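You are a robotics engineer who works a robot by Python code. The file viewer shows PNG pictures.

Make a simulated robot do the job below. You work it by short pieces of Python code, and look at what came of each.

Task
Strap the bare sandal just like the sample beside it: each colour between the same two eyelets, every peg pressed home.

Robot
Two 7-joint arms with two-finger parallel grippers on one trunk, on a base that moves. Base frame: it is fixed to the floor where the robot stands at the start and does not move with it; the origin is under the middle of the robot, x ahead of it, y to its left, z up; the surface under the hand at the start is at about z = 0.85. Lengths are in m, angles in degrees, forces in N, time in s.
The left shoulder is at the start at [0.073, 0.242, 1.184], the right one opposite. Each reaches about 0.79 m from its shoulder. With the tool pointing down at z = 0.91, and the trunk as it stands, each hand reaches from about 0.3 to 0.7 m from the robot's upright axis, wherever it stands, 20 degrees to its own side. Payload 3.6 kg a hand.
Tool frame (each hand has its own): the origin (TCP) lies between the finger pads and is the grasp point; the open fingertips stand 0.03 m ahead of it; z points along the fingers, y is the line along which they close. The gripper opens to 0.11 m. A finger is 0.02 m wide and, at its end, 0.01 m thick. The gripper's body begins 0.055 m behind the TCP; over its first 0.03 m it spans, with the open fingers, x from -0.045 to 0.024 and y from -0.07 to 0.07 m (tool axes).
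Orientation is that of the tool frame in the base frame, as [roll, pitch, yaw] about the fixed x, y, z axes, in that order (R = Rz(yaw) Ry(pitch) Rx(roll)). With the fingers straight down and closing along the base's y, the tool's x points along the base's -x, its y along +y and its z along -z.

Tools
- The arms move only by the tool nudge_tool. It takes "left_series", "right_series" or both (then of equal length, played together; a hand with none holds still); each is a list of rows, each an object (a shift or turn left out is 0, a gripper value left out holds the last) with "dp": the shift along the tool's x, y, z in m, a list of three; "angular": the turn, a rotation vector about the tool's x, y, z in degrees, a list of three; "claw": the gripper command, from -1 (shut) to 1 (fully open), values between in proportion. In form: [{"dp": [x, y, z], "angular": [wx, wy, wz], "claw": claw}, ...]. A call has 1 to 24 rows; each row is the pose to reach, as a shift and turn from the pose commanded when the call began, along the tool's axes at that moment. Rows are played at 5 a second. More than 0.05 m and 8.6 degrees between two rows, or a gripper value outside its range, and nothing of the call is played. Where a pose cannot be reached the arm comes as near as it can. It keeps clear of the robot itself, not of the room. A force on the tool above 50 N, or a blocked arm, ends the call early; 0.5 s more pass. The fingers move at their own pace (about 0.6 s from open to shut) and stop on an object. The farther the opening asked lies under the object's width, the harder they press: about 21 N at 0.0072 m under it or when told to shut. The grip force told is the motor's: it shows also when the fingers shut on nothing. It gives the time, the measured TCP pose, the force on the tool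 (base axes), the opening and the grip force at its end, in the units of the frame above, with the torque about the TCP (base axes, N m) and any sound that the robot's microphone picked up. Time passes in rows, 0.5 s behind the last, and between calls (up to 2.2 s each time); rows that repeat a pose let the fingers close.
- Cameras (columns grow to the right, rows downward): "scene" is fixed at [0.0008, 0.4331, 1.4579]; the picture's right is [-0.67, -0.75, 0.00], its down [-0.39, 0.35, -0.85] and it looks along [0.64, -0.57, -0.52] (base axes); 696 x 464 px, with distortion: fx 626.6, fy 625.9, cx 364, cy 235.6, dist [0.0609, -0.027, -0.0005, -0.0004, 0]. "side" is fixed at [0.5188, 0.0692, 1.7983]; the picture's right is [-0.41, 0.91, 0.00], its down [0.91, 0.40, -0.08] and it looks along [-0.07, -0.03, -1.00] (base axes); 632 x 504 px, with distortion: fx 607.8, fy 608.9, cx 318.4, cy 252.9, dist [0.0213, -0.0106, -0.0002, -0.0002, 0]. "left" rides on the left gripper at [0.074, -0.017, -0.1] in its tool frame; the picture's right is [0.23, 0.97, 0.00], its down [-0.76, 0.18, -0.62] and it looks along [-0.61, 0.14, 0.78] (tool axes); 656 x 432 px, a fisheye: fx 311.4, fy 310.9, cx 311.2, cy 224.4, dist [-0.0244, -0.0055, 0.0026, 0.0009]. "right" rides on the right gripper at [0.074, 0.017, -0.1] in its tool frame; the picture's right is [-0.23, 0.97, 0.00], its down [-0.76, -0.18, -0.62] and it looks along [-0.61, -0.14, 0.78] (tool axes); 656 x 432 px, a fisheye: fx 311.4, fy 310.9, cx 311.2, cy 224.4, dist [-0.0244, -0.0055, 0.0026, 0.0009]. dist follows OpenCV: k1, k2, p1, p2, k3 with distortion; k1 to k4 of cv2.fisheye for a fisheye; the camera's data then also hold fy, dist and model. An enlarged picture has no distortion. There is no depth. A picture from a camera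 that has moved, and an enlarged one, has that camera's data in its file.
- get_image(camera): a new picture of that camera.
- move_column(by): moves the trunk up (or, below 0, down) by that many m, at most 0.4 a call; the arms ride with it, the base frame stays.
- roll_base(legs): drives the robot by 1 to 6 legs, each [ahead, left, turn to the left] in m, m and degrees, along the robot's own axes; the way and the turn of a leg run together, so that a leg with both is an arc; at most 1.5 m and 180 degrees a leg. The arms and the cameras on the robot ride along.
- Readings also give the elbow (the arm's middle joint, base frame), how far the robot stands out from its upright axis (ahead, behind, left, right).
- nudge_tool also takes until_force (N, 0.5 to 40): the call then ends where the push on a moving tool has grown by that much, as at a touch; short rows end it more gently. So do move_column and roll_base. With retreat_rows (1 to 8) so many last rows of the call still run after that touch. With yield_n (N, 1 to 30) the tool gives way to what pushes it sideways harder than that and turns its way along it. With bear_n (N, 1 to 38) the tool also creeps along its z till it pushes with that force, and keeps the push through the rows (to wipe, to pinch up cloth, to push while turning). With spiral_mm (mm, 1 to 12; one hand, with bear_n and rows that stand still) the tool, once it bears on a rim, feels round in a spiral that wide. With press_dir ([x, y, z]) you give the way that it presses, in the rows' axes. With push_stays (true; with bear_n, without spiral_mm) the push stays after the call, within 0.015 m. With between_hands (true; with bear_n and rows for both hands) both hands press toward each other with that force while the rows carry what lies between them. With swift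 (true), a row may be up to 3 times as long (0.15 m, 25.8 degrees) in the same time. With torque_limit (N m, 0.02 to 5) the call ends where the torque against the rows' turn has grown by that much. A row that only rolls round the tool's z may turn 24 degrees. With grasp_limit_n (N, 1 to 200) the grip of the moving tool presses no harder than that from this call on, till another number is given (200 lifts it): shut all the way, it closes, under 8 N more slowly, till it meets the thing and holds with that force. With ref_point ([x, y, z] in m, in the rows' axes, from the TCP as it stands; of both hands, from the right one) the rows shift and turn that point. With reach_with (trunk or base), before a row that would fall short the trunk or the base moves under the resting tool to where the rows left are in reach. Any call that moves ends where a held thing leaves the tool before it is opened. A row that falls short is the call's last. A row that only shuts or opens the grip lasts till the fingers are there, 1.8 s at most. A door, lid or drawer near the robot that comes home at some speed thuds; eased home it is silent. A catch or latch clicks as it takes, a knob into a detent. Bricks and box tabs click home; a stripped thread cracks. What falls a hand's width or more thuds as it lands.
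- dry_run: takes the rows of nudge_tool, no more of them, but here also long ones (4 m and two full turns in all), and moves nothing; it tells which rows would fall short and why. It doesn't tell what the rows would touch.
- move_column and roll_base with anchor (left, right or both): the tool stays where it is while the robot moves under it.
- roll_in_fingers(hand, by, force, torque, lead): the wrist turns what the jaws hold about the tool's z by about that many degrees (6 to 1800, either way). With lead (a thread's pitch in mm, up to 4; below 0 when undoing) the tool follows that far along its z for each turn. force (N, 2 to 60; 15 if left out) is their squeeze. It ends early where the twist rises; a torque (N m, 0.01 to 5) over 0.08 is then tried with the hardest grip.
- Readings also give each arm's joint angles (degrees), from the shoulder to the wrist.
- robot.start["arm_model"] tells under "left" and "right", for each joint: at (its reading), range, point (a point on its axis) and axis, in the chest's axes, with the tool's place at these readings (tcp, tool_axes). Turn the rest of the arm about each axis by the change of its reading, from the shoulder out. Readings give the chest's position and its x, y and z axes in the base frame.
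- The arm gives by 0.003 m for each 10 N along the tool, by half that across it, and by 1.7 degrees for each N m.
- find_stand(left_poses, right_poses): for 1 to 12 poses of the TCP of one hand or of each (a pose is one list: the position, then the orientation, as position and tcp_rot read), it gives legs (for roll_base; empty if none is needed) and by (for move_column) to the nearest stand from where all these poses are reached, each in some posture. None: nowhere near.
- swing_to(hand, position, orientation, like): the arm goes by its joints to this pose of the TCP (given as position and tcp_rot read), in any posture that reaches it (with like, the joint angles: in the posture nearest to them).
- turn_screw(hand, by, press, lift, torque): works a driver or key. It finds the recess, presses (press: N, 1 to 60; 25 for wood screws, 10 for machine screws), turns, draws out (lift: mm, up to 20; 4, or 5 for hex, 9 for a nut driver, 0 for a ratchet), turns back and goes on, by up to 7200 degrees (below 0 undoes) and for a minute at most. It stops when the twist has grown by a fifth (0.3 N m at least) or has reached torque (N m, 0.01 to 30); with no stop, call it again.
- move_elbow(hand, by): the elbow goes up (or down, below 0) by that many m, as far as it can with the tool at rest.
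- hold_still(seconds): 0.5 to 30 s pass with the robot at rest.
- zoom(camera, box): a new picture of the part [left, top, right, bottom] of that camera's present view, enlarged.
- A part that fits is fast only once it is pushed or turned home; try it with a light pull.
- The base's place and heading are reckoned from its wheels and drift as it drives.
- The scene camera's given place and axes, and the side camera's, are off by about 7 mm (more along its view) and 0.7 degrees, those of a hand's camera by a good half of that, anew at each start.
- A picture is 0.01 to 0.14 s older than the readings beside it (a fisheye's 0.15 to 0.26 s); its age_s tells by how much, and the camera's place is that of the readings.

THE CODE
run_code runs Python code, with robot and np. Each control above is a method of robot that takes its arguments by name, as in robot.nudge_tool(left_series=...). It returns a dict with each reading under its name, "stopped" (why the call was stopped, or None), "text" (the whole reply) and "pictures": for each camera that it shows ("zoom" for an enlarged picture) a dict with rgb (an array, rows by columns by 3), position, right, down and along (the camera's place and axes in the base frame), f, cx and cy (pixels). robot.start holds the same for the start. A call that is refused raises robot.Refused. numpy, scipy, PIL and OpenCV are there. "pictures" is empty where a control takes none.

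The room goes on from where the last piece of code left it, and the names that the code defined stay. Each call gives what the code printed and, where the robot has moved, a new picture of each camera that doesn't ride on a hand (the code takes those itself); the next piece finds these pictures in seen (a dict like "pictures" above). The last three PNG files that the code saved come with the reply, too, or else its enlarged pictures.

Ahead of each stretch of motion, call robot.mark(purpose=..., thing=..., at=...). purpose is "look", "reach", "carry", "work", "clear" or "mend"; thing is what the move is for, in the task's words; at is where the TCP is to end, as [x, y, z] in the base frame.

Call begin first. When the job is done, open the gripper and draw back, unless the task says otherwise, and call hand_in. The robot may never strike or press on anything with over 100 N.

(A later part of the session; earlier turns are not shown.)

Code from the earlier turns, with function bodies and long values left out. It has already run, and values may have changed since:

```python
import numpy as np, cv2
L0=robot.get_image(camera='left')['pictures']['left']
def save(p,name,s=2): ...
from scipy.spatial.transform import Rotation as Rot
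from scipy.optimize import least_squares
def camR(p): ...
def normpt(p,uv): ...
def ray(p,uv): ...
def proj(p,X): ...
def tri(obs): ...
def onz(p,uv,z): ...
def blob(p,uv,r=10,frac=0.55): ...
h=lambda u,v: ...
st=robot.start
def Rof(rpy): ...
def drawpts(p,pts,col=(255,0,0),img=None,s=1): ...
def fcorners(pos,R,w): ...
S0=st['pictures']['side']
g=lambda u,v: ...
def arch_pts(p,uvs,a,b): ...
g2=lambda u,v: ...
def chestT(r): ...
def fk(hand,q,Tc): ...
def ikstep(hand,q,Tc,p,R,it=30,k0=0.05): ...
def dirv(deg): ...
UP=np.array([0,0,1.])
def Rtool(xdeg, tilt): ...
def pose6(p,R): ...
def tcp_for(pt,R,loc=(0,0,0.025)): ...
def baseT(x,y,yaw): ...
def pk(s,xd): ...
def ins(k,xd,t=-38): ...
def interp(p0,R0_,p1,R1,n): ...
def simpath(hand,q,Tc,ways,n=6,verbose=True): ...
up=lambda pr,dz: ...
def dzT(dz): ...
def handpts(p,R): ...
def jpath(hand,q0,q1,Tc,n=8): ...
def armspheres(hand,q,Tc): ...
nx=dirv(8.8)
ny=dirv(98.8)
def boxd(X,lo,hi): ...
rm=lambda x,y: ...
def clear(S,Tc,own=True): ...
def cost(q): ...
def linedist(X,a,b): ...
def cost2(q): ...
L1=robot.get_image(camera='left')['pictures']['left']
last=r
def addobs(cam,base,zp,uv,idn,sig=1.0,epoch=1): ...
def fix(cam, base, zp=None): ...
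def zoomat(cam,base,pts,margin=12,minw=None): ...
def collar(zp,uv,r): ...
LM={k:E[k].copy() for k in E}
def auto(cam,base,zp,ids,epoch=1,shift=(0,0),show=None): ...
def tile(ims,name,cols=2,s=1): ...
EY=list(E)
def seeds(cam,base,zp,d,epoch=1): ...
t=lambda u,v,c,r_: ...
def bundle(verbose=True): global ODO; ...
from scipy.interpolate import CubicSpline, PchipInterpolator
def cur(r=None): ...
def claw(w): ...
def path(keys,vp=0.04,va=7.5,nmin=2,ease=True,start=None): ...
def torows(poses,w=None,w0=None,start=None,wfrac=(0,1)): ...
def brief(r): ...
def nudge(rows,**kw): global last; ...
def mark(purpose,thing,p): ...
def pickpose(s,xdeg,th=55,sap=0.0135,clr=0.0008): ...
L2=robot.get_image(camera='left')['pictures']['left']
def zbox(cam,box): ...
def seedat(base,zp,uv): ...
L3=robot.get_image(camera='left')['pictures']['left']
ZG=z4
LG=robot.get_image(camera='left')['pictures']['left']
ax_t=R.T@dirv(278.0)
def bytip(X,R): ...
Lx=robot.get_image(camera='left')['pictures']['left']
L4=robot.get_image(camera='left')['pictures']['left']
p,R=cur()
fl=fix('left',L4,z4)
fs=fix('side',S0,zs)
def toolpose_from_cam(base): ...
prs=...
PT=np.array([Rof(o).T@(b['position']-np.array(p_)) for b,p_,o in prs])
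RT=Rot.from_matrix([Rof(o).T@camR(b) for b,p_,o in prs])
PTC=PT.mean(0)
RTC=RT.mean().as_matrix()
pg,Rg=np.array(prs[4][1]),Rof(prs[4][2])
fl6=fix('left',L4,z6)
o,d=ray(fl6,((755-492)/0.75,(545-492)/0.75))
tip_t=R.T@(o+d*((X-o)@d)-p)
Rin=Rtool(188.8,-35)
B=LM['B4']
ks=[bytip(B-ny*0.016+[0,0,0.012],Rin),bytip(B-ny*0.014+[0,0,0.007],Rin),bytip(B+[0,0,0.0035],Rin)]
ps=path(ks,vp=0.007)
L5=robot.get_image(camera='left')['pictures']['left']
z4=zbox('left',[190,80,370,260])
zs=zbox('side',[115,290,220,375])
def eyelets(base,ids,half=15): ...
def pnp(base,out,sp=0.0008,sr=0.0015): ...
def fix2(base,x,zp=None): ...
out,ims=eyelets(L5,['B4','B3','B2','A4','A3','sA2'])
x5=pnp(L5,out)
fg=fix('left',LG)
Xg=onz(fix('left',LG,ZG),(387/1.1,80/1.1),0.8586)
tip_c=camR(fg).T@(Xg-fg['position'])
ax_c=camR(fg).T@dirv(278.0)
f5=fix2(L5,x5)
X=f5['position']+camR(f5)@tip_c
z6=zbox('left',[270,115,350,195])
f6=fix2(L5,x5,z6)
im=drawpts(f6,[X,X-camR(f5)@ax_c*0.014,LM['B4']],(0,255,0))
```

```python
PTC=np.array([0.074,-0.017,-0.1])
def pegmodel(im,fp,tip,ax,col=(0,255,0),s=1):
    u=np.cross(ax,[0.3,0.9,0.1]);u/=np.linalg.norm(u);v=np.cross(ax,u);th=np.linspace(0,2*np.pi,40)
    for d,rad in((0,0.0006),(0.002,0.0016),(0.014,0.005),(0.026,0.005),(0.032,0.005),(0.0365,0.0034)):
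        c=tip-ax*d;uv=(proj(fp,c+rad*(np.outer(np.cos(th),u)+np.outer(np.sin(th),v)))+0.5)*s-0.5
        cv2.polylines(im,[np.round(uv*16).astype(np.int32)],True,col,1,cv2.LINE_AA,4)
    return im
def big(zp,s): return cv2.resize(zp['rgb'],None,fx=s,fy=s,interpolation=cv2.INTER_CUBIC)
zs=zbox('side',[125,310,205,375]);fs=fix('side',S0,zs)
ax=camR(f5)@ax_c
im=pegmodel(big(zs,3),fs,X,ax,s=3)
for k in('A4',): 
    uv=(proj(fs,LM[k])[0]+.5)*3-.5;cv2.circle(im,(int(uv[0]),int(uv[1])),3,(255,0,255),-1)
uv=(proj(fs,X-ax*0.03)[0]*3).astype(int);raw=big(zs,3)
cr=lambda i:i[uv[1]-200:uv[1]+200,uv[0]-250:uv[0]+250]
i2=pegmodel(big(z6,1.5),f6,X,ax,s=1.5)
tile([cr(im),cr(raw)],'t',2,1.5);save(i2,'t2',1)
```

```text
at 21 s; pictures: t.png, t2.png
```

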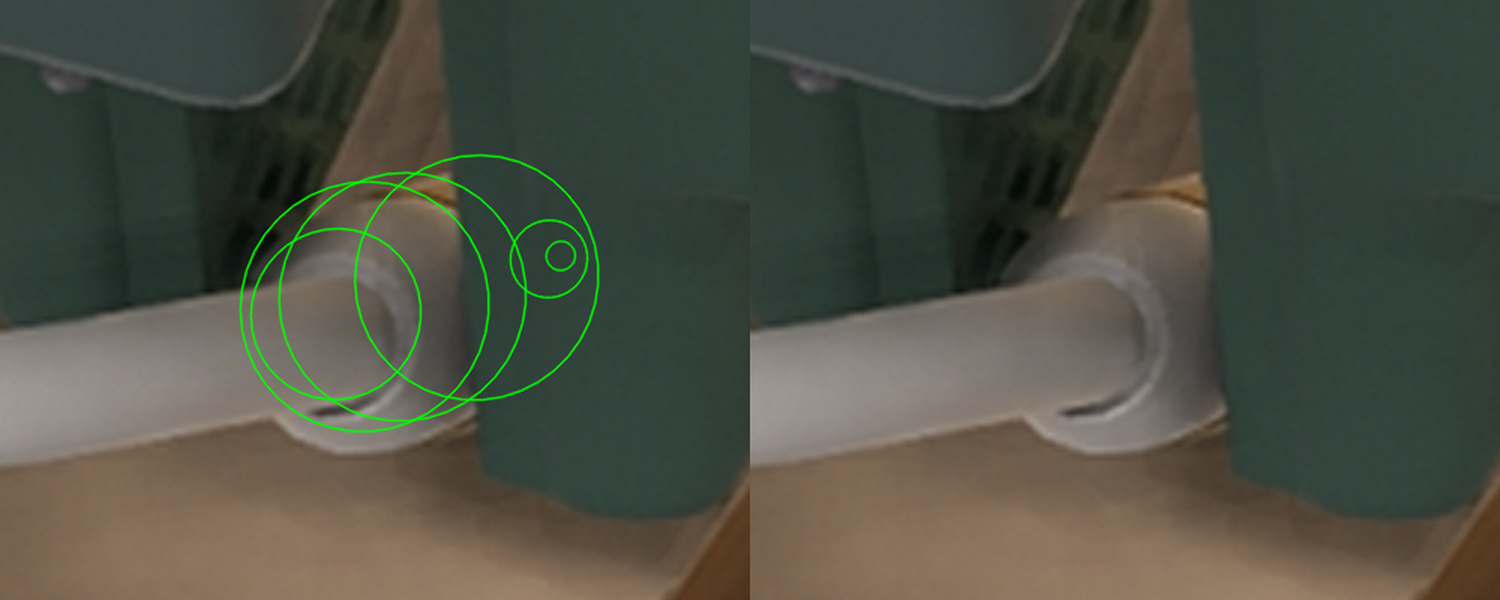

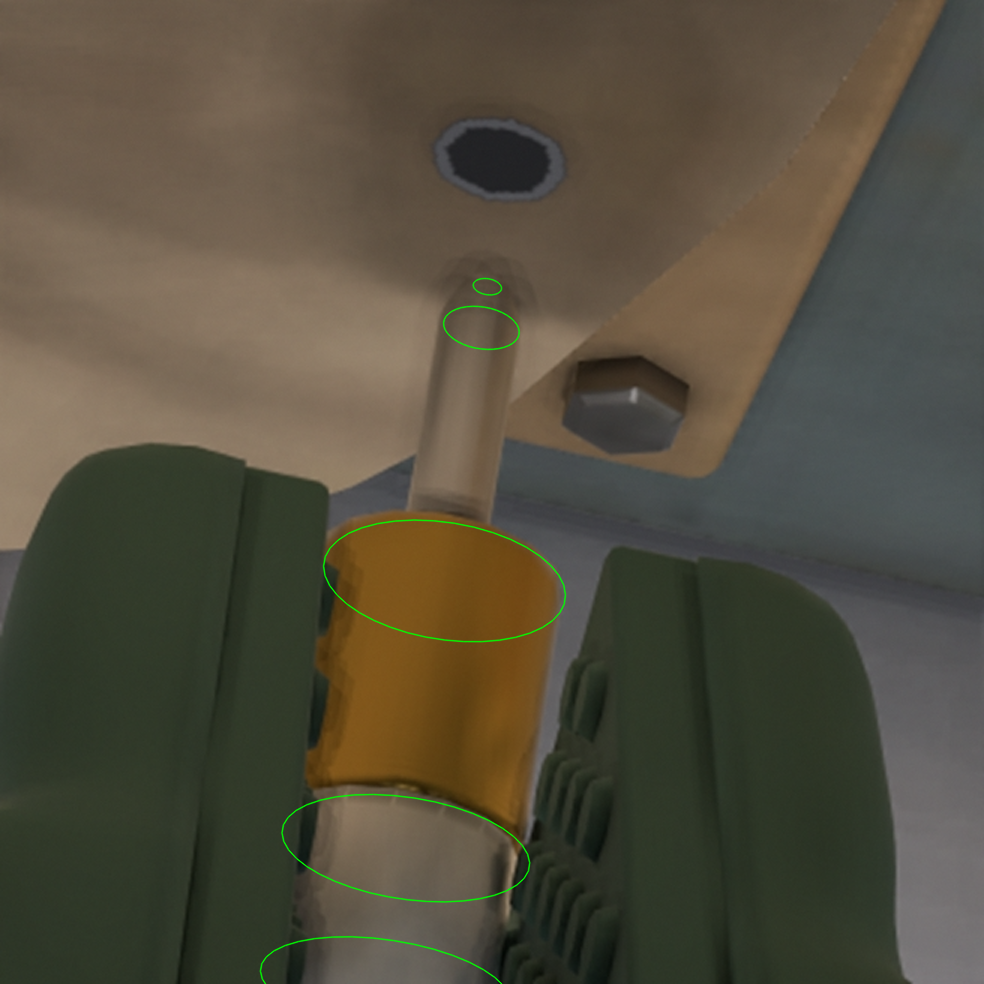

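```python
def rel(ds,R=None,cl=None):
    R=cur()[1] if R is None else R;rows=[{'dp':[float(v) for v in R.T@np.array(d,float)]} for d in ds]
    if cl is not None:
        for r_ in rows: r_['claw']=cl
    return rows
dX=np.array([0.0008,0.0003,-0.0005]);tip_c=camR(f5).T@(X+dX-f5['position'])
def tipnow(ids=('B3','B2','A4','A3','sA2'),hole='B4',box=(270,115,350,195)):
    global Lc,xc,fc
    Lc=robot.get_image(camera='left')['pictures']['left'];out,_=eyelets(Lc,ids);xc=pnp(Lc,out);fc=fix2(Lc,xc)
    X=fc['position']+camR(fc)@tip_c;print('tip - hole mm',np.round((X-LM[hole])*1000,1),'axis',camR(fc)@ax_c)
    z=zbox('left',box);return pegmodel(big(z,1.1),fix2(Lc,xc,z),X,camR(fc)@ax_c,s=1.1)
mark('work','white strap, first peg into the front left eyelet',cur()[0]+[0,0,-0.02])
nudge(rel([(0.0005,-0.0002,z) for z in [-0.002,-0.004]+list(np.arange(-0.005,-0.0205,-0.0015))]),until_force=4)
i1=tipnow();z4=zbox('left',[190,80,370,260]);tile([i1,big(z4,1.1)],'t',2,1)
```

```text
{'t': 23.8, 'stopped': "stopped in row 9 (left hand): the force on the tool changed by as much as was asked; the commanded pose now lies on the row's line, as far along as the tool got", 'left_position': [0.6354, -0.1155, 0.9319], 'left_tcp_rot': [-179.5, 35.0, -171.2], 'left_ft_force': [-0.2, -0.5, -1.3], 'left_wrist_torque': [-0.02, 0.05, 0.01], 'left_width': 0.0094, 'left_gripper_force': 21.3, 'left_joint angles': [91.9, 18.4, -100.4, 108.5, 77.2, -103.1, 133.3], 'left_elbow': [0.4879, 0.1488, 1.1407]}
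["left joints allow a turn about the tool's z of: [310.0, -40.0]", "stopped in row 9 (left hand): the force on the tool changed by as much as was asked; the commanded pose now lies on the row's line, as far along as the tool got"]
pnp [-0.13  0.91 -0.43] [ 0.07  0.04 -0.03] res 0.04
tip - hole mm [ 0.1  0.3 -4.4] axis [ 0.0009 -0.0105 -0.9999]
at 24 s; pictures: scene, side, t.png
```

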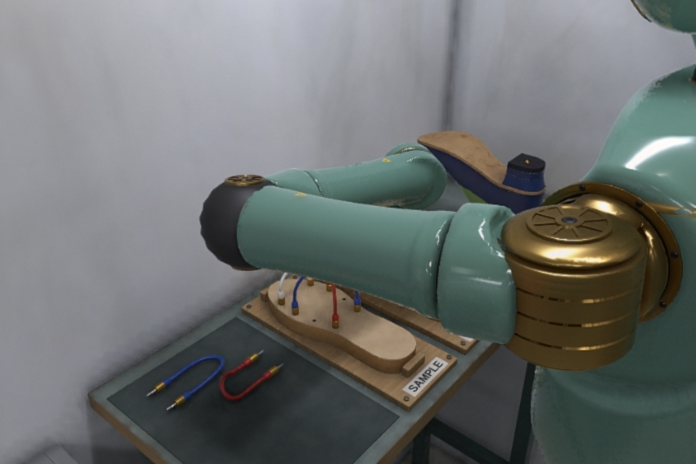

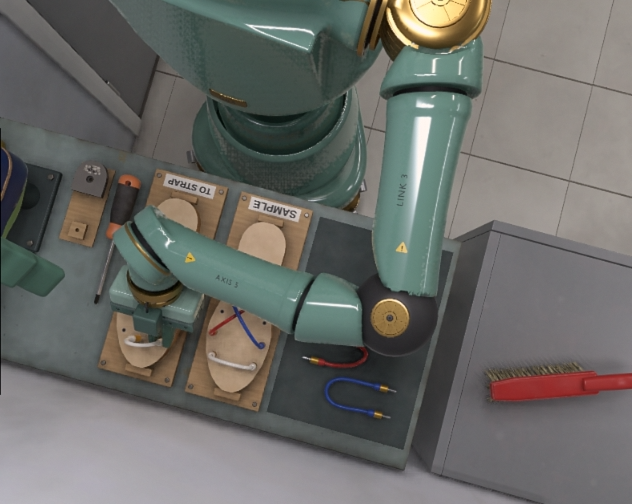

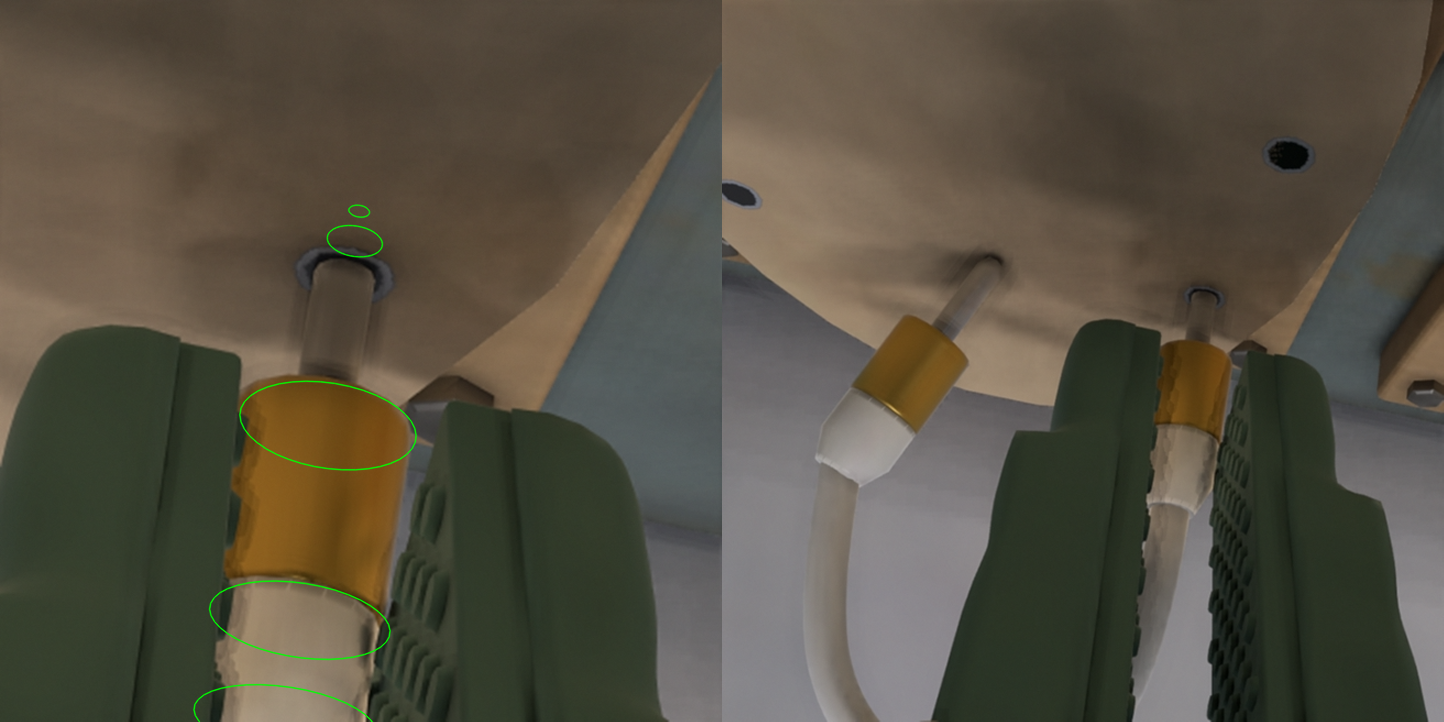

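```python
nudge(rel([(0,0,z) for z in np.arange(-0.0015,-0.0141,-0.00125)]),until_force=24)
i1=tipnow();z4=zbox('left',[190,80,370,260]);tile([i1,big(z4,1.1)],'t',2,1)
```

```text
{'t': 26.4, 'stopped': None, 'left_position': [0.6352, -0.1167, 0.921], 'left_tcp_rot': [-179.9, 35.6, -171.2], 'left_ft_force': [0.7, 1.1, 9.2], 'left_wrist_torque': [0.11, -0.2, -0.02], 'left_width': 0.0094, 'left_gripper_force': 20.9, 'left_joint angles': [90.8, 18.0, -101.1, 108.0, 75.3, -103.1, 133.8], 'left_elbow': [0.4862, 0.1493, 1.1338]}
["left joints allow a turn about the tool's z of: [310.0, -40.0]", 'heard: snap']
pnp [-0.76  0.18  0.26] [ 0.    0.02 -0.02] res 0.03
tip - hole mm [  0.1   0.3 -13.2] axis [ 0.0122 -0.0036 -0.9999]
at 27 s; pictures: scene, side, t.png
```

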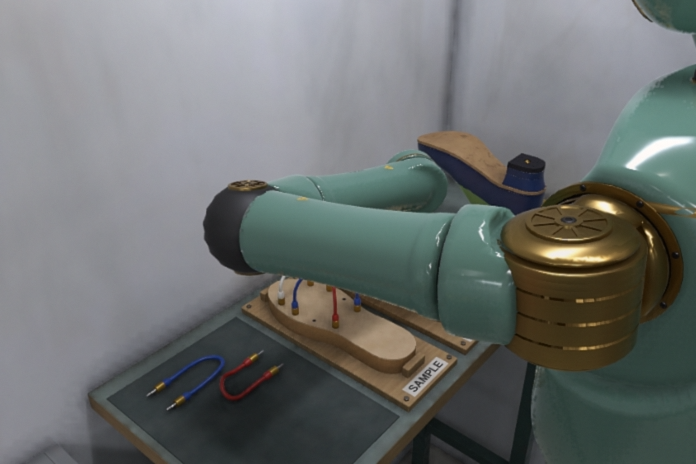

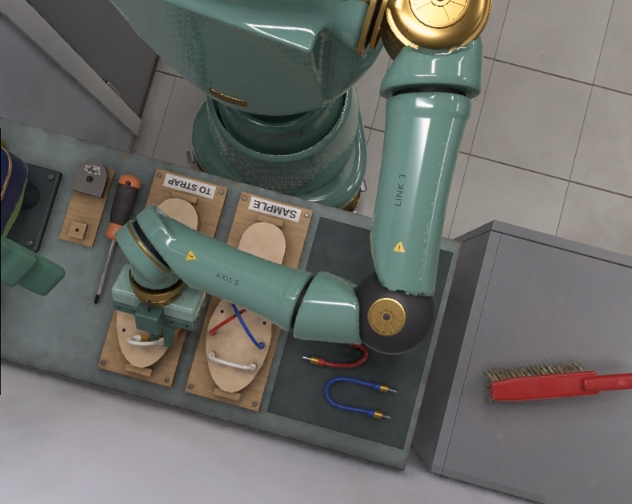

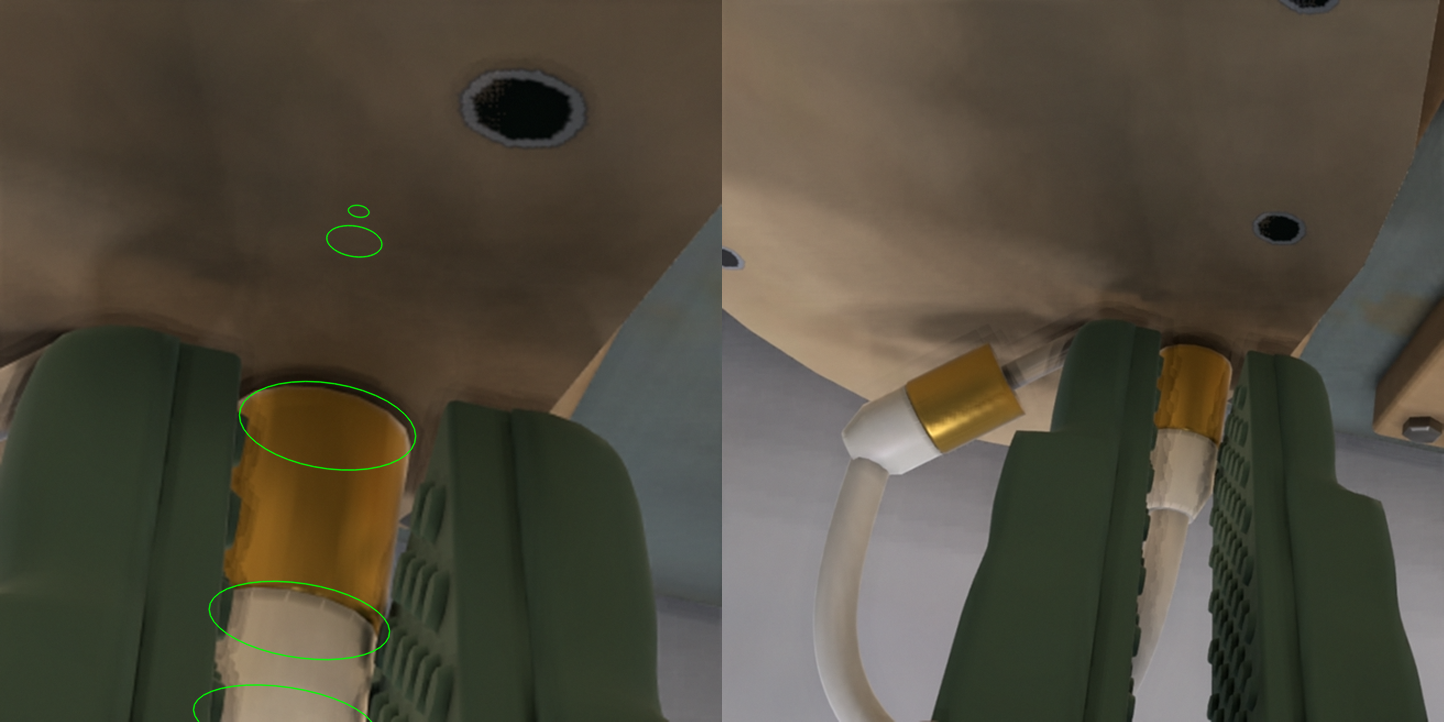

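```python
z7=zbox('left',[275,145,335,205]);f7=fix2(Lc,xc,z7)
im=big(z7,1.5)
th=np.linspace(0,2*np.pi,60)
def ring(im,fp,c,rad,col,s):
    uv=(proj(fp,c+rad*np.c_[np.cos(th),np.sin(th),0*th])+.5)*s-.5;cv2.polylines(im,[np.round(uv*16).astype(np.int32)],True,col,1,cv2.LINE_AA,4)
for hgt,col in((0,(0,255,0)),(0.001,(255,0,0)),(0.012,(0,255,0))): ring(im,f7,LM['B4']+[0,0,hgt],0.005,col,1.5)
off=(LM['sA2']-LM['A2']+LM['sB2']-LM['B2'])/2;off[2]=0;SE={k:LM[k]+off for k in EY}
z8=zoomat('left',Lc,[SE['A3']+[0,0,0.008]],15);f8=fix2(Lc,xc,z8);im2=big(z8,1.5)
for hgt,col in((0,(0,255,0)),(0.001,(255,0,0)),(0.012,(0,255,0))): ring(im2,f8,SE['A3']+[0,0,hgt],0.005,col,1.5)
tile([im,im2],'t',2,0.8)
zs=zbox('side',[110,305,195,372]);save(zs,'t2',1.5)
```

```text
at 27 s; pictures: t.png, t2.png
```

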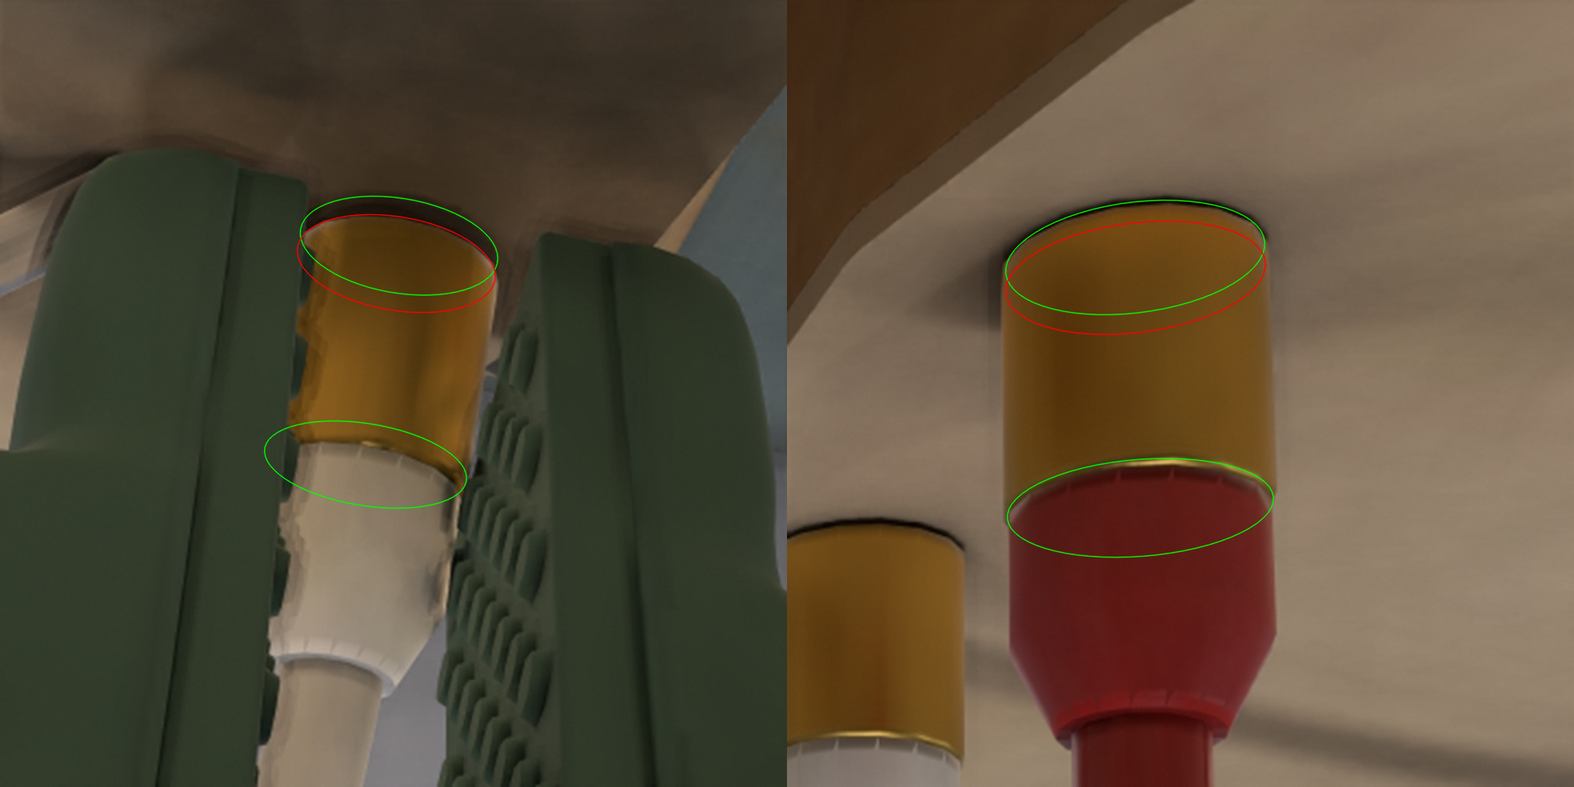

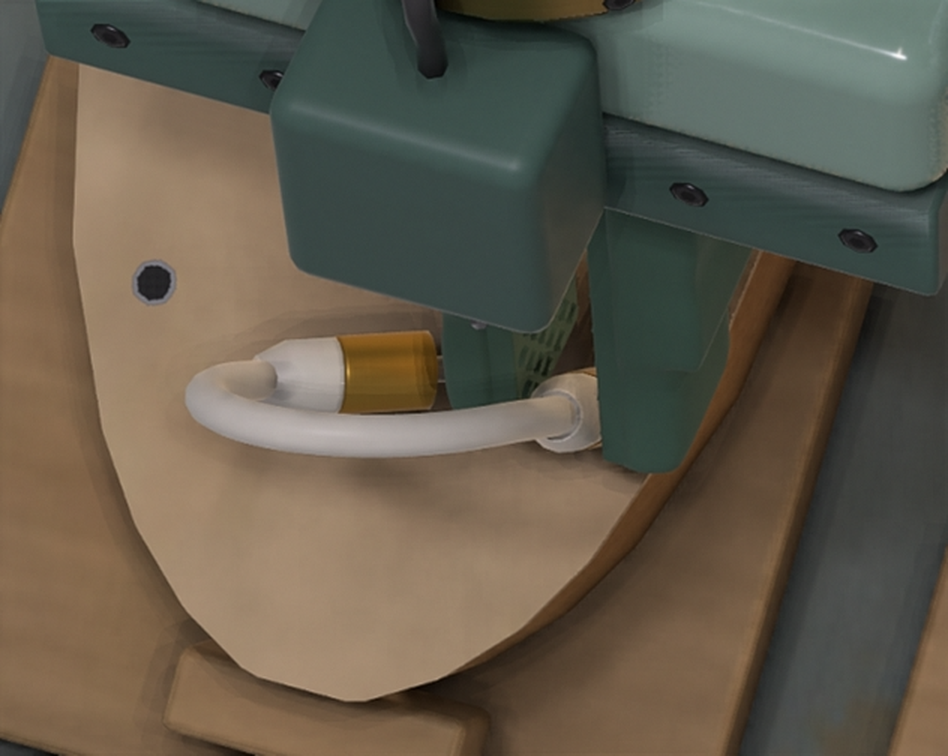

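```python
nudge(rel([(0,0,z) for z in np.arange(-0.0008,-0.0049,-0.0008)]),until_force=14)
def gap(hole,ids,s=1.5,base=None):
    global Lc,xc,fc
    Lc=robot.get_image(camera='left')['pictures']['left'];out,_=eyelets(Lc,ids);xc=pnp(Lc,out);fc=fix2(Lc,xc)
    print('tip - hole mm',np.round((fc['position']+camR(fc)@tip_c-LM[hole])*1000,1))
    z=zoomat('left',Lc,[LM[hole]+[0,0,0.008]],15);f=fix2(Lc,xc,z);im=big(z,s)
    for hgt,col in((0,(0,255,0)),(0.001,(255,0,0)),(0.012,(0,255,0))): ring(im,f,LM[hole]+[0,0,hgt],0.005,col,s)
    return im
i1=gap('B4',('B3','B2','A4','A3','sA2'));z4=zbox('left',[190,80,370,260]);tile([i1,big(z4,1.5)],'t',2,0.8)
```

```text
{'t': 28.2, 'stopped': None, 'left_position': [0.6354, -0.1161, 0.9197], 'left_tcp_rot': [180.0, 35.8, -171.2], 'left_ft_force': [0.0, 3.2, 14.9], 'left_wrist_torque': [0.07, -0.27, 0.05], 'left_width': 0.0095, 'left_gripper_force': 21.2, 'left_joint angles': [90.4, 17.9, -101.3, 107.8, 74.6, -103.0, 133.9], 'left_elbow': [0.4861, 0.1465, 1.1324]}
["left joints allow a turn about the tool's z of: [320.0, -40.0]"]
pnp [0.29 0.93 0.57] [-0.    0.03 -0.  ] res 0.4
tip - hole mm [  0.2   0.3 -15.4]
at 28 s; pictures: scene, side, t.png
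```

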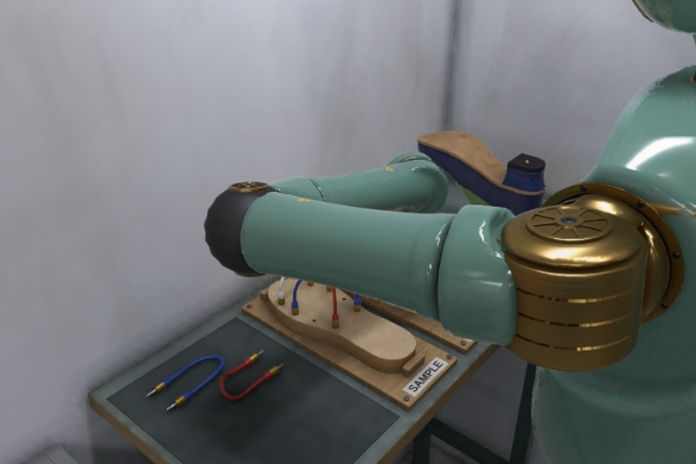

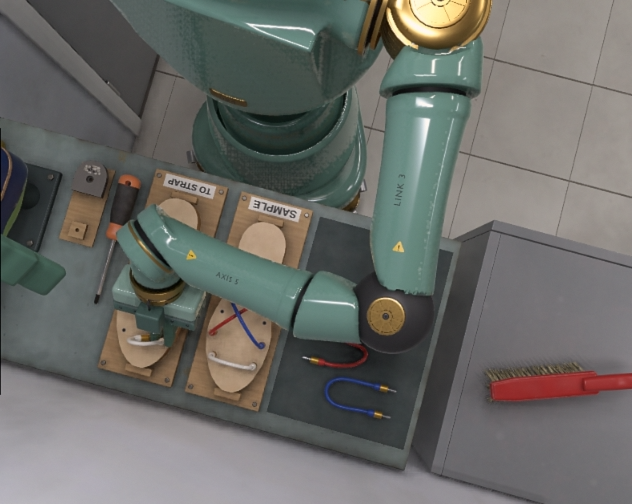

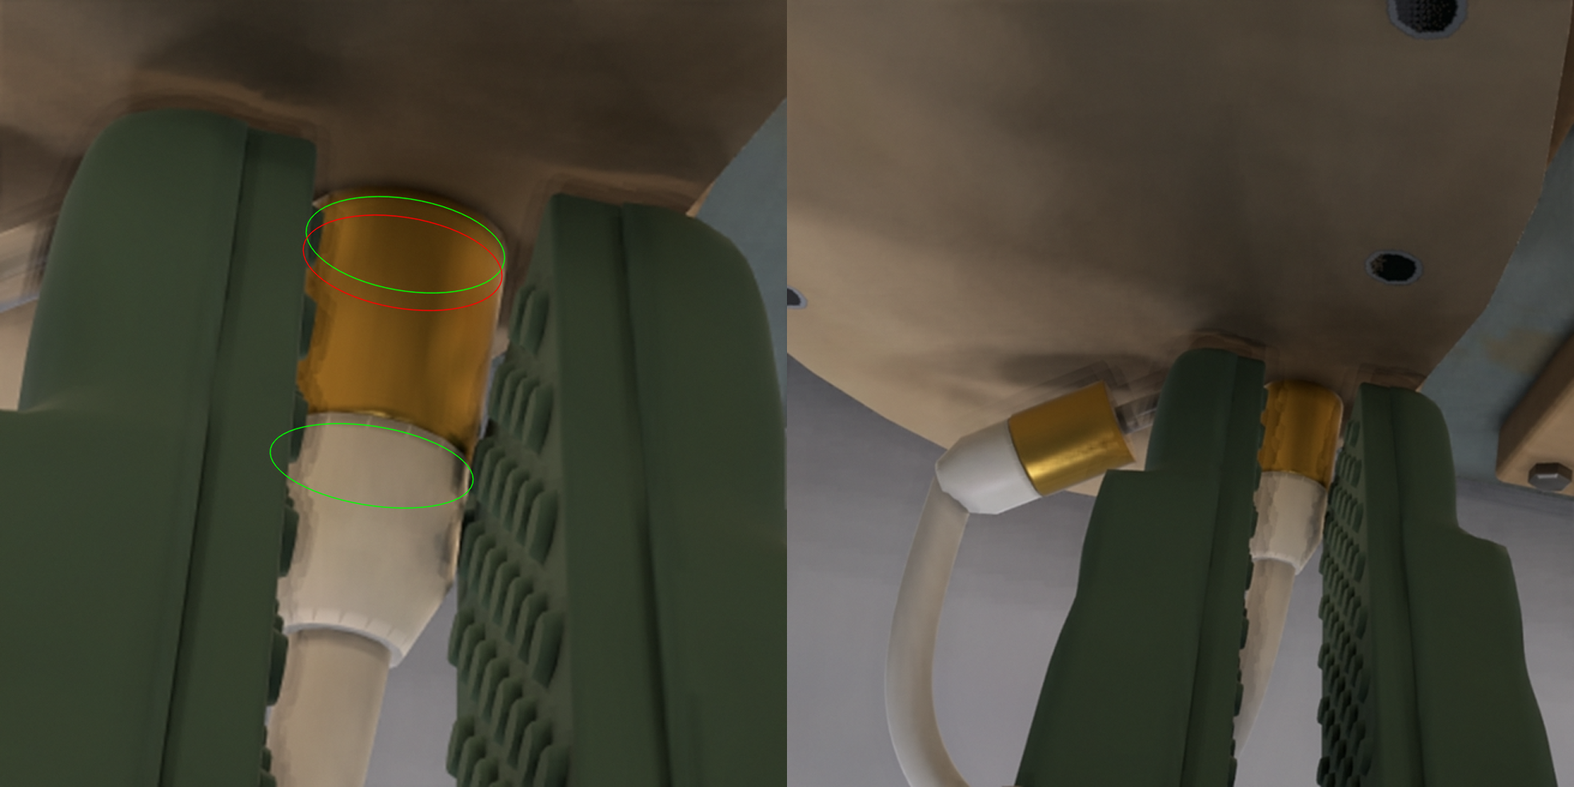

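```python
p,R=cur();zb=-R[:,2]
mark('clear','white strap, first peg',p+zb*0.05)
u=np.array([0,0,0.0035])
rows=rel([u],cl=-1)+rel([u,u],cl=claw(0.015))+rel([u+zb*d for d in(0.008,0.022,0.04,0.05)],cl=claw(0.015))
rows[-1]['claw']=claw(0.024);rows[-2]['claw']=claw(0.024)
nudge(rows)
L6=robot.get_image(camera='left')['pictures']['left']
z4=zoomat('left',L6,[LM['B4'],LM['A4'],LM['B4']+[0,0,0.06],LM['A4']+[0,0,0.06]],15);zs=zbox('side',[110,305,195,372]);tile([big(z4,1.2),big(zs,1.2)],'t',2,1)
```

```text
{'t': 30.2, 'stopped': None, 'left_position': [0.607, -0.1192, 0.9545], 'left_tcp_rot': [-179.9, 35.3, -171.2], 'left_ft_force': [-0.1, 0.7, -0.3], 'left_wrist_torque': [0.01, 0.01, 0.0], 'left_width': 0.0244, 'left_gripper_force': 0.0, 'left_joint angles': [95.3, 18.0, -100.2, 115.0, 83.4, -109.7, 140.9], 'left_elbow': [0.4922, 0.1501, 1.1585]}
["left joints allow a turn about the tool's z of: [310.0, -30.0]"]
at 30 s; pictures: scene, side, t.png
```

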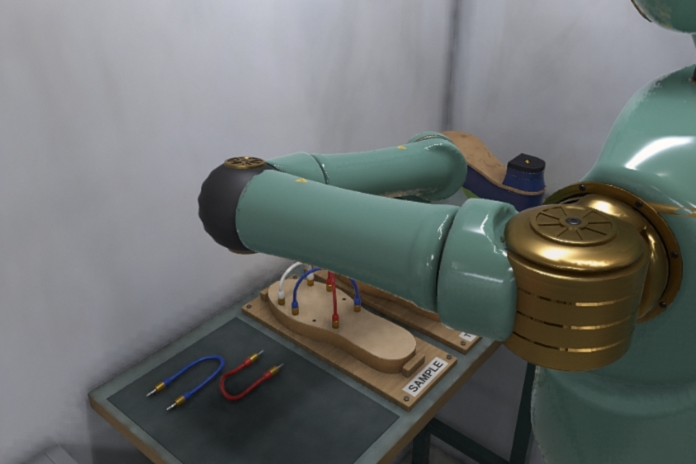

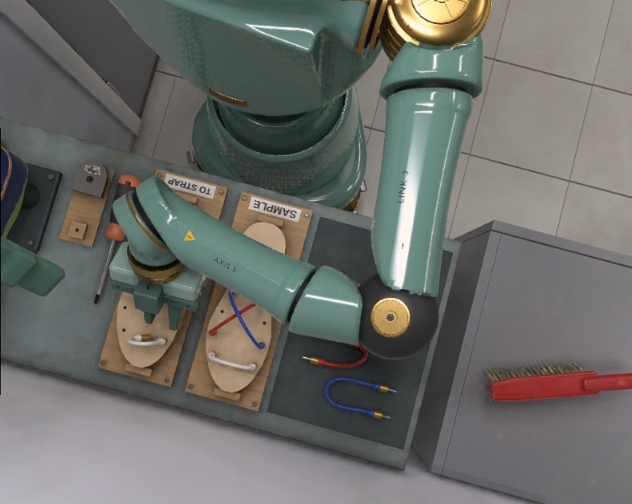

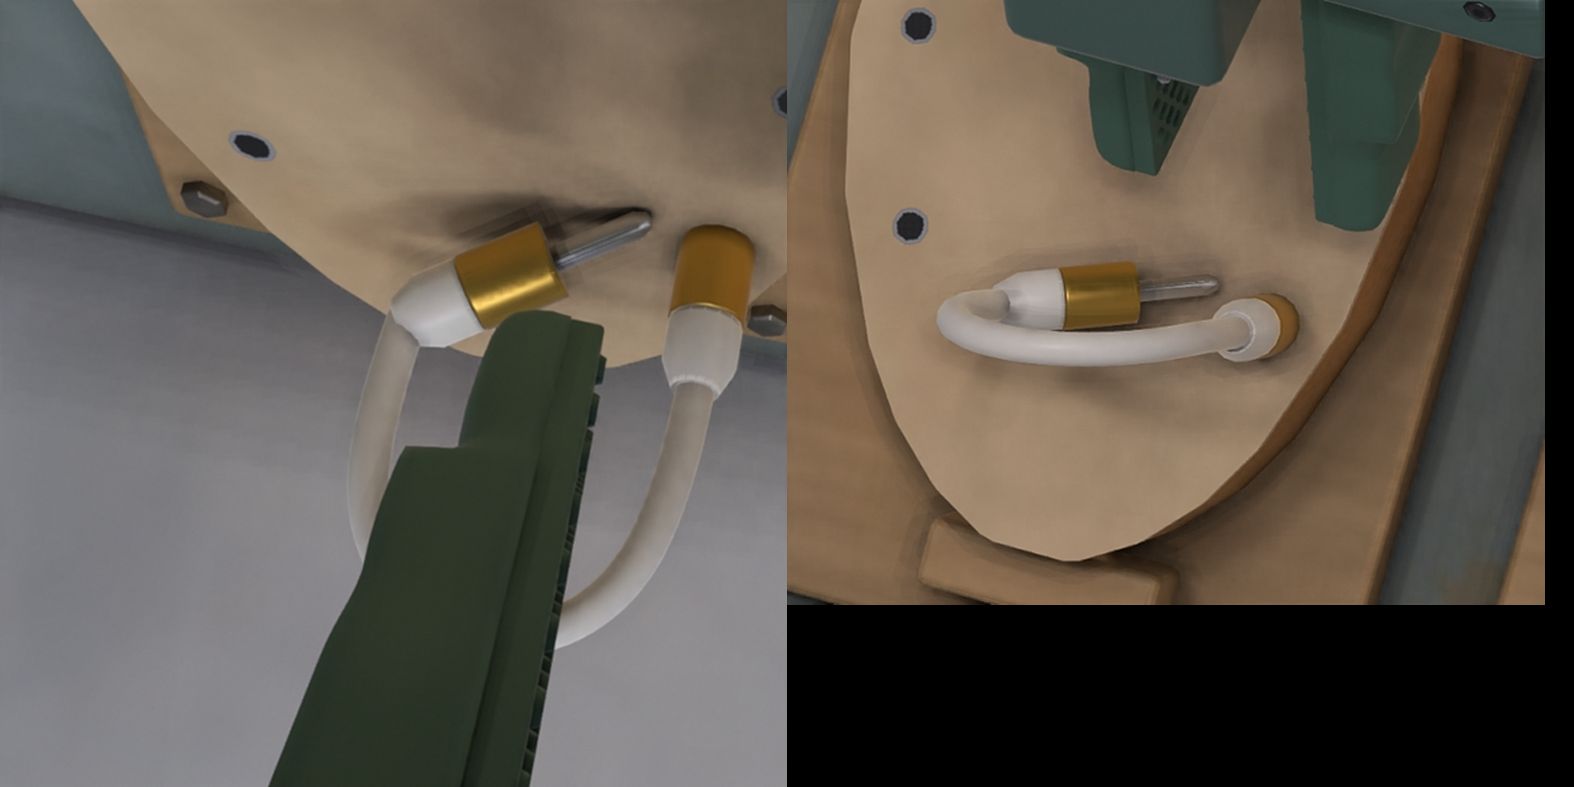

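```python
out,_=eyelets(L6,('B3','B2','A4','A3','A2','sA2'));x6=pnp(L6,out)
fl=fix2(L6,x6,z4);fs=fix('side',S0,zs)
u12=lambda u,v,off=0:((u-off+.5)/1.2-.5,(v+.5)/1.2-.5)
def fitpeg(views,verbose=True):
    # views: list of (picture, {distance from tip: pixel})
    obs=[(ray(fp,uv),d) for fp,dd in views for d,uv in dd.items()]
    X0=tri([(fp,list(dd.values())[0]) for fp,dd in views])[0];X1=tri([(fp,list(dd.values())[-1]) for fp,dd in views])[0]
    def res(x):
        a=x[3:]/np.linalg.norm(x[3:]);return np.concatenate([np.cross(x[:3]-a*d-o,dr) for (o,dr),d in obs]+[[np.linalg.norm(x[3:])-1]])
    s=least_squares(res,np.r_[X0,(X0-X1)/np.linalg.norm(X0-X1)]);a=s.x[3:]/np.linalg.norm(s.x[3:])
    if verbose: print('tip',s.x[:3],'axis',a,'az %.1f tilt %.1f'%(np.degrees(np.arctan2(a[1],a[0])),np.degrees(np.arccos(-a[2]))),'res',np.round(np.abs(s.fun).max()*1000,2))
    return s.x[:3],a
T2,A2=fitpeg([(fl,{0:u12(652,217),0.0137:u12(553,259),0.0257:u12(470,294),0.0362:u12(405,325)}),(fs,{0:u12(1218,285,787),0.0137:u12(1126,292,787),0.0257:u12(1051,298,787),0.0362:u12(993,302,787)})])
tile([pegmodel(big(z4,1.2),fl,T2,A2,s=1.2),pegmodel(big(zs,1.2),fs,T2,A2,s=1.2)],'t',2,1)
```

```text
pnp [-1.05  0.53  0.95] [ 0.02 -0.02 -0.05] res 0.05
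tip [ 0.6517 -0.1229  0.8885] axis [-0.4041  0.7767 -0.4832] az 117.5 tilt 61.1 res 0.98
at 30 s; pictures: t.png
```

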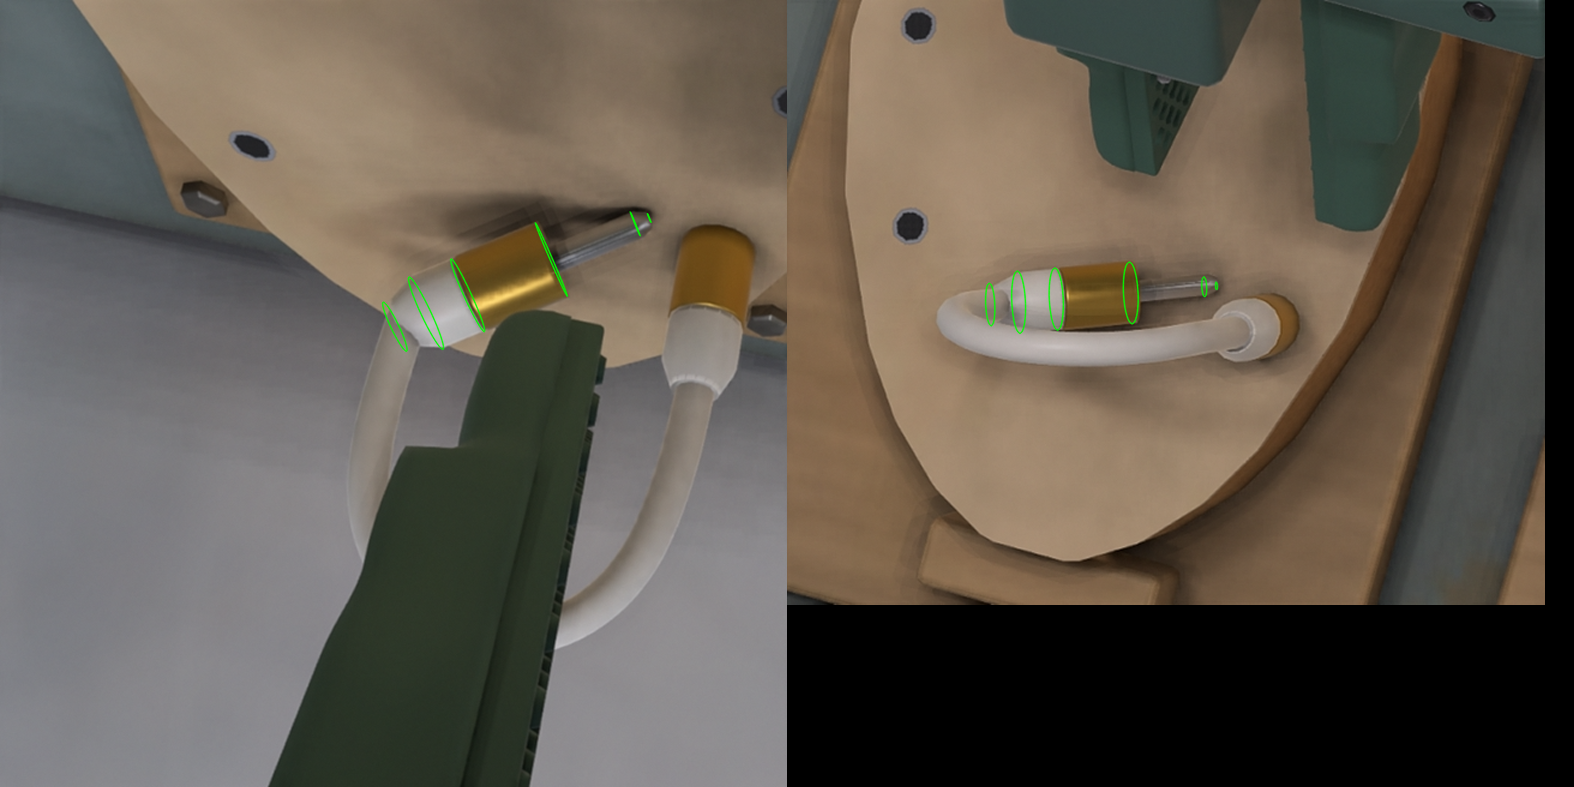

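```python
def dens(pts,step=0.002):
    pts=np.array(pts,float);u=np.r_[0,np.cumsum(np.linalg.norm(np.diff(pts,axis=0),axis=1))];return CubicSpline(u,pts)(np.linspace(0,u[-1],max(4,int(u[-1]/step))))
def curve3(f1,uv1,f2,uv2):
    # ordered matching of two image polylines with same end points
    c1=dens(uv1,6);c2=dens(uv2,3);r1=[ray(f1,u) for u in c1];r2=[ray(f2,u) for u in c2]
    D1=np.array([r[1] for r in r1]);D2=np.array([r[1] for r in r2]);b=r2[0][0]-r1[0][0]
    N=np.cross(D1[:,None],D2[None]);Cst=np.abs(N@b)/np.linalg.norm(N,axis=2)
    Cst=Cst+0.004*np.abs(np.linspace(0,1,len(c1))[:,None]-np.linspace(0,1,len(c2))[None])
    A=Cst.copy();bk=np.zeros(A.shape,int)
    for i in range(1,len(c1)):
        for j in range(len(c2)):
            lo=max(0,j-14);k=lo+A[i-1,lo:j+1].argmin();A[i,j]+=A[i-1,k];bk[i,j]=k
    j=A[-1].argmin();js=[j]
    for i in range(len(c1)-1,0,-1): j=bk[i,j];js.append(j)
    return np.array([tri([(f1,c1[i]),(f2,c2[j])])[0] for i,j in enumerate(js[::-1])])
cw=curve3(fl,[u12(*x) for x in[(405,325),(378,400),(368,480),(380,560),(420,615),(490,645),(560,635),(620,590),(665,505),(693,392)]],fs,[u12(*x,787) for x in[(993,302),(970,305),(954,320),(975,338),(1030,347),(1100,349),(1170,341),(1238,330)]])
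print(np.round((cw[::9]-LM['B4'])@np.c_[nx,ny,UP]*1000,1))
def arch(a,b,H):
    t=np.linspace(0,np.pi,40);d=b-a
    return np.r_[[a+d*(1-np.cos(x))/2+UP*(0.03+(H-0.03)*np.sin(x)**0.8) for x in t]]
def pegsph(a): return [np.r_[a+UP*z,0.0052] for z in(0.004,0.009,0.014,0.018)]+[np.r_[a+UP*z,0.003] for z in(0.024,0.028)]
def strap(a,b,H): return np.r_[pegsph(a),pegsph(b),np.c_[arch(a,b,H),np.full(40,0.003)]]
SAMP=np.r_[strap(SE['A1'],SE['B3'],0.079),strap(SE['B1'],SE['A3'],0.068),strap(SE['A4'],SE['B4'],0.055)]
def handboxes(w):
    B={}
    for s,n in((1,'+'),(-1,'-')):
        y=sorted([s*w/2,s*(w/2+0.0105)]);B['tip'+n]=([-0.01,y[0],0.003],[0.01,y[1],0.03])
        y=sorted([s*w/2,s*(w/2+0.017)]);B['fin'+n]=([-0.011,y[0],-0.04],[0.011,y[1],0.004])
        y=sorted([s*w/2,s*(w/2+0.018)]);B['blk'+n]=([-0.015,y[0],-0.056],[0.015,y[1],-0.04])
    B['body']=([-0.024,-0.07,-0.11],[0.024,0.07,-0.055]);B['motor']=([-0.06,-0.03,-0.11],[0,0.03,-0.06]);B['ring']=([-0.048,-0.048,-0.2],[0.048,0.048,-0.11])
    B['cam']=([0.058,-0.042,-0.135],[0.106,0.004,-0.088])
    return B
def handclear(p,R,w,sph):
    X=(sph[:,:3]-p)@R;o={}
    for n,(lo,hi) in handboxes(w).items():
        lo=np.array(lo);hi=np.array(hi);d=np.linalg.norm(np.maximum(np.maximum(lo-X,X-hi),0),axis=1)-sph[:,3];o[n]=d.min()
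    n=min(o,key=o.get);return n,round(o[n]*1000,1)
def planes(p,R,w):
    o={};U=0
    for n,(lo,hi) in handboxes(w).items():
        c=np.array([[x,y,z] for x in(lo[0],hi[0]) for y in(lo[1],hi[1]) for z in(lo[2],hi[2])])@R.T+p;o[n]=c[:,2].min();U=max(U,(c@nx).max())
    n=min(o,key=o.get);return n,round((o[n]-0.8884)*1000,1),'wall',round((0.728-U)*1000)
def graspframe(tip,a,phi,psi,d=0.007,clr=0.0025):
    n=-UP+a*a[2];n/=np.linalg.norm(n);n=Rot.from_rotvec(a*np.radians(psi)).apply(n)
    return graspn(tip,a,phi,n,d,clr)
def graspn(tip,a,phi,n,d=0.007,clr=0.0025):
    f=np.radians(phi);z=np.cos(f)*a+np.sin(f)*n;x=np.sin(f)*a-np.cos(f)*n;R=np.c_[x,np.cross(z,x),z]
    apex=tip-a*(0.0137+clr+0.02*abs(np.sin(f)))+n*d
    return apex-R@np.array([-0.01,0,0.03]),R
def carrypose(gp,gR,tip,a,X,lean):
    # tool pose that puts the tip at X, peg vertical, camera side toward lean
    at=gR.T@a;tt=gR.T@(tip-gp);phi=np.degrees(np.arctan2(at[0],at[2]));R=Rtool(lean,-phi)
    return X-R@tt,R
def minrot_lean(gR,a):
    ax=np.cross(a,-UP);Rm=Rot.from_rotvec(ax/np.linalg.norm(ax)*np.arccos(-a[2])).as_matrix()@gR;return np.degrees(np.arctan2(Rm[1,0],Rm[0,0]))%360
Tc=chestT(last);q0=last['left_joint angles']
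own=np.r_[pegsph(LM['B4']),np.c_[cw,np.full(len(cw),0.0026)]]
for phi in(35,40):
  for psi in(0,-12,-20,12,20):
    gp,gR=graspframe(T2,A2,phi,psi);ip,iR=carrypose(gp,gR,T2,A2,LM['A4']-UP*0.0137,160)
    w,qs=simpath('left',q0,Tc,[('o',(gp-gR[:,2]*0.04,gR)),('g',(gp,gR))],verbose=False)
    print(phi,psi,'z',np.round(gR[:,2],2),'q',np.round(qs[-1]),'err %.1f'%(w*1000),planes(gp,gR,0.02),handclear(gp,gR,0.02,own),handclear(gp,gR,0.02,SAMP),'lean0 %.0f'%minrot_lean(gR,A2),handclear(ip,iR,0.01,SAMP))
```

```text
[[  5.8 -39.4  17.5]
 [  5.4 -40.   26.9]
 [  6.6 -39.9  35.6]
 [  6.4 -37.8  44.5]
 [  6.6 -34.   52.1]
 [  6.7 -27.4  57.1]
 [  4.9 -19.1  58.7]
 [  3.3 -11.4  56.2]
 [  1.5  -5.8  50.5]
 [  0.4  -2.8  42.9]
 [ -0.2  -1.3  34. ]
 [ -0.4  -0.5  24.8]]
35 0 z [-0.2   0.39 -0.9 ] q [  89.  -18.  -90.   31.  128. -139.   35.] err 49.1 ('tip+', np.float64(7.4), 'wall', 4) ('fin+', np.float64(4.7)) ('tip+', np.float64(84.6)) lean0 117 ('body', np.float64(37.3))
35 -12 z [-0.1   0.45 -0.89] q [  91.  -15.  -97.   42.  128. -135.   49.] err 0.0 ('tip-', np.float64(3.8), 'wall', 20) ('fin+', np.float64(-2.3)) ('tip+', np.float64(82.9)) lean0 129 ('body', np.float64(37.3))
35 -20 z [-0.04  0.5  -0.87] q [  92.  -15. -100.   46.  126. -134.   58.] err 0.0 ('tip-', np.float64(1.6), 'wall', 29) ('fin+', np.float64(-2.6)) ('tip+', np.float64(82.2)) lean0 137 ('body', np.float64(37.3))
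35 12 z [-0.31  0.34 -0.89] q [  83.  -23.  -52.   20.  101. -153.   26.] err 49.8 ('tip+', np.float64(3.8), 'wall', -14) ('fin-', np.float64(2.3)) ('tip-', np.float64(85.7)) lean0 105 ('body', np.float64(37.3))
35 20 z [-0.38  0.31 -0.87] q [  82.  -22.  -41.   19.   95. -158.   22.] err 71.5 ('tip+', np.float64(1.6), 'wall', -26) ('fin-', np.float64(-1.7)) ('tip-', np.float64(84.6)) lean0 97 ('body', np.float64(37.3))
40 0 z [-0.17  0.32 -0.93] q [  91.  -11.  -92.   43.  129. -132.   36.] err 0.0 ('tip+', np.float64(8.0), 'wall', 7) ('fin+', np.float64(3.9)) ('tip+', np.float64(85.1)) lean0 117 ('body', np.float64(32.8))
40 -12 z [-0.05  0.39 -0.92] q [  92.   -9.  -97.   52.  125. -129.   49.] err 0.0 ('tip-', np.float64(4.4), 'wall', 24) ('fin+', np.float64(-2.6)) ('tip+', np.float64(83.4)) lean0 129 ('body', np.float64(32.8))
40 -20 z [ 0.02  0.44 -0.9 ] q [  93.  -10. -100.   56.  123. -128.   58.] err 0.0 ('tip-', np.float64(2.3), 'wall', 33) ('fin+', np.float64(-2.6)) ('tip+', np.float64(82.6)) lean0 137 ('body', np.float64(32.8))
40 12 z [-0.29  0.26 -0.92] q [  88.  -17.  -83.   26.  128. -139.   22.] err 59.6 ('tip+', np.float64(4.4), 'wall', -13) ('fin-', np.float64(2.3)) ('tip-', np.float64(86.3)) lean0 105 ('body', np.float64(32.8))
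40 20 z [-0.37  0.23 -0.9 ] q [  82.  -22.  -31.   19.   84. -153.   16.] err 37.6 ('tip+', np.float64(2.3), 'wall', -27) ('fin-', np.float64(-1.9)) ('tip-', np.float64(85.1)) lean0 97 ('body', np.float64(32.8))
at 30 s; pictures: none, as the robot has not moved
```

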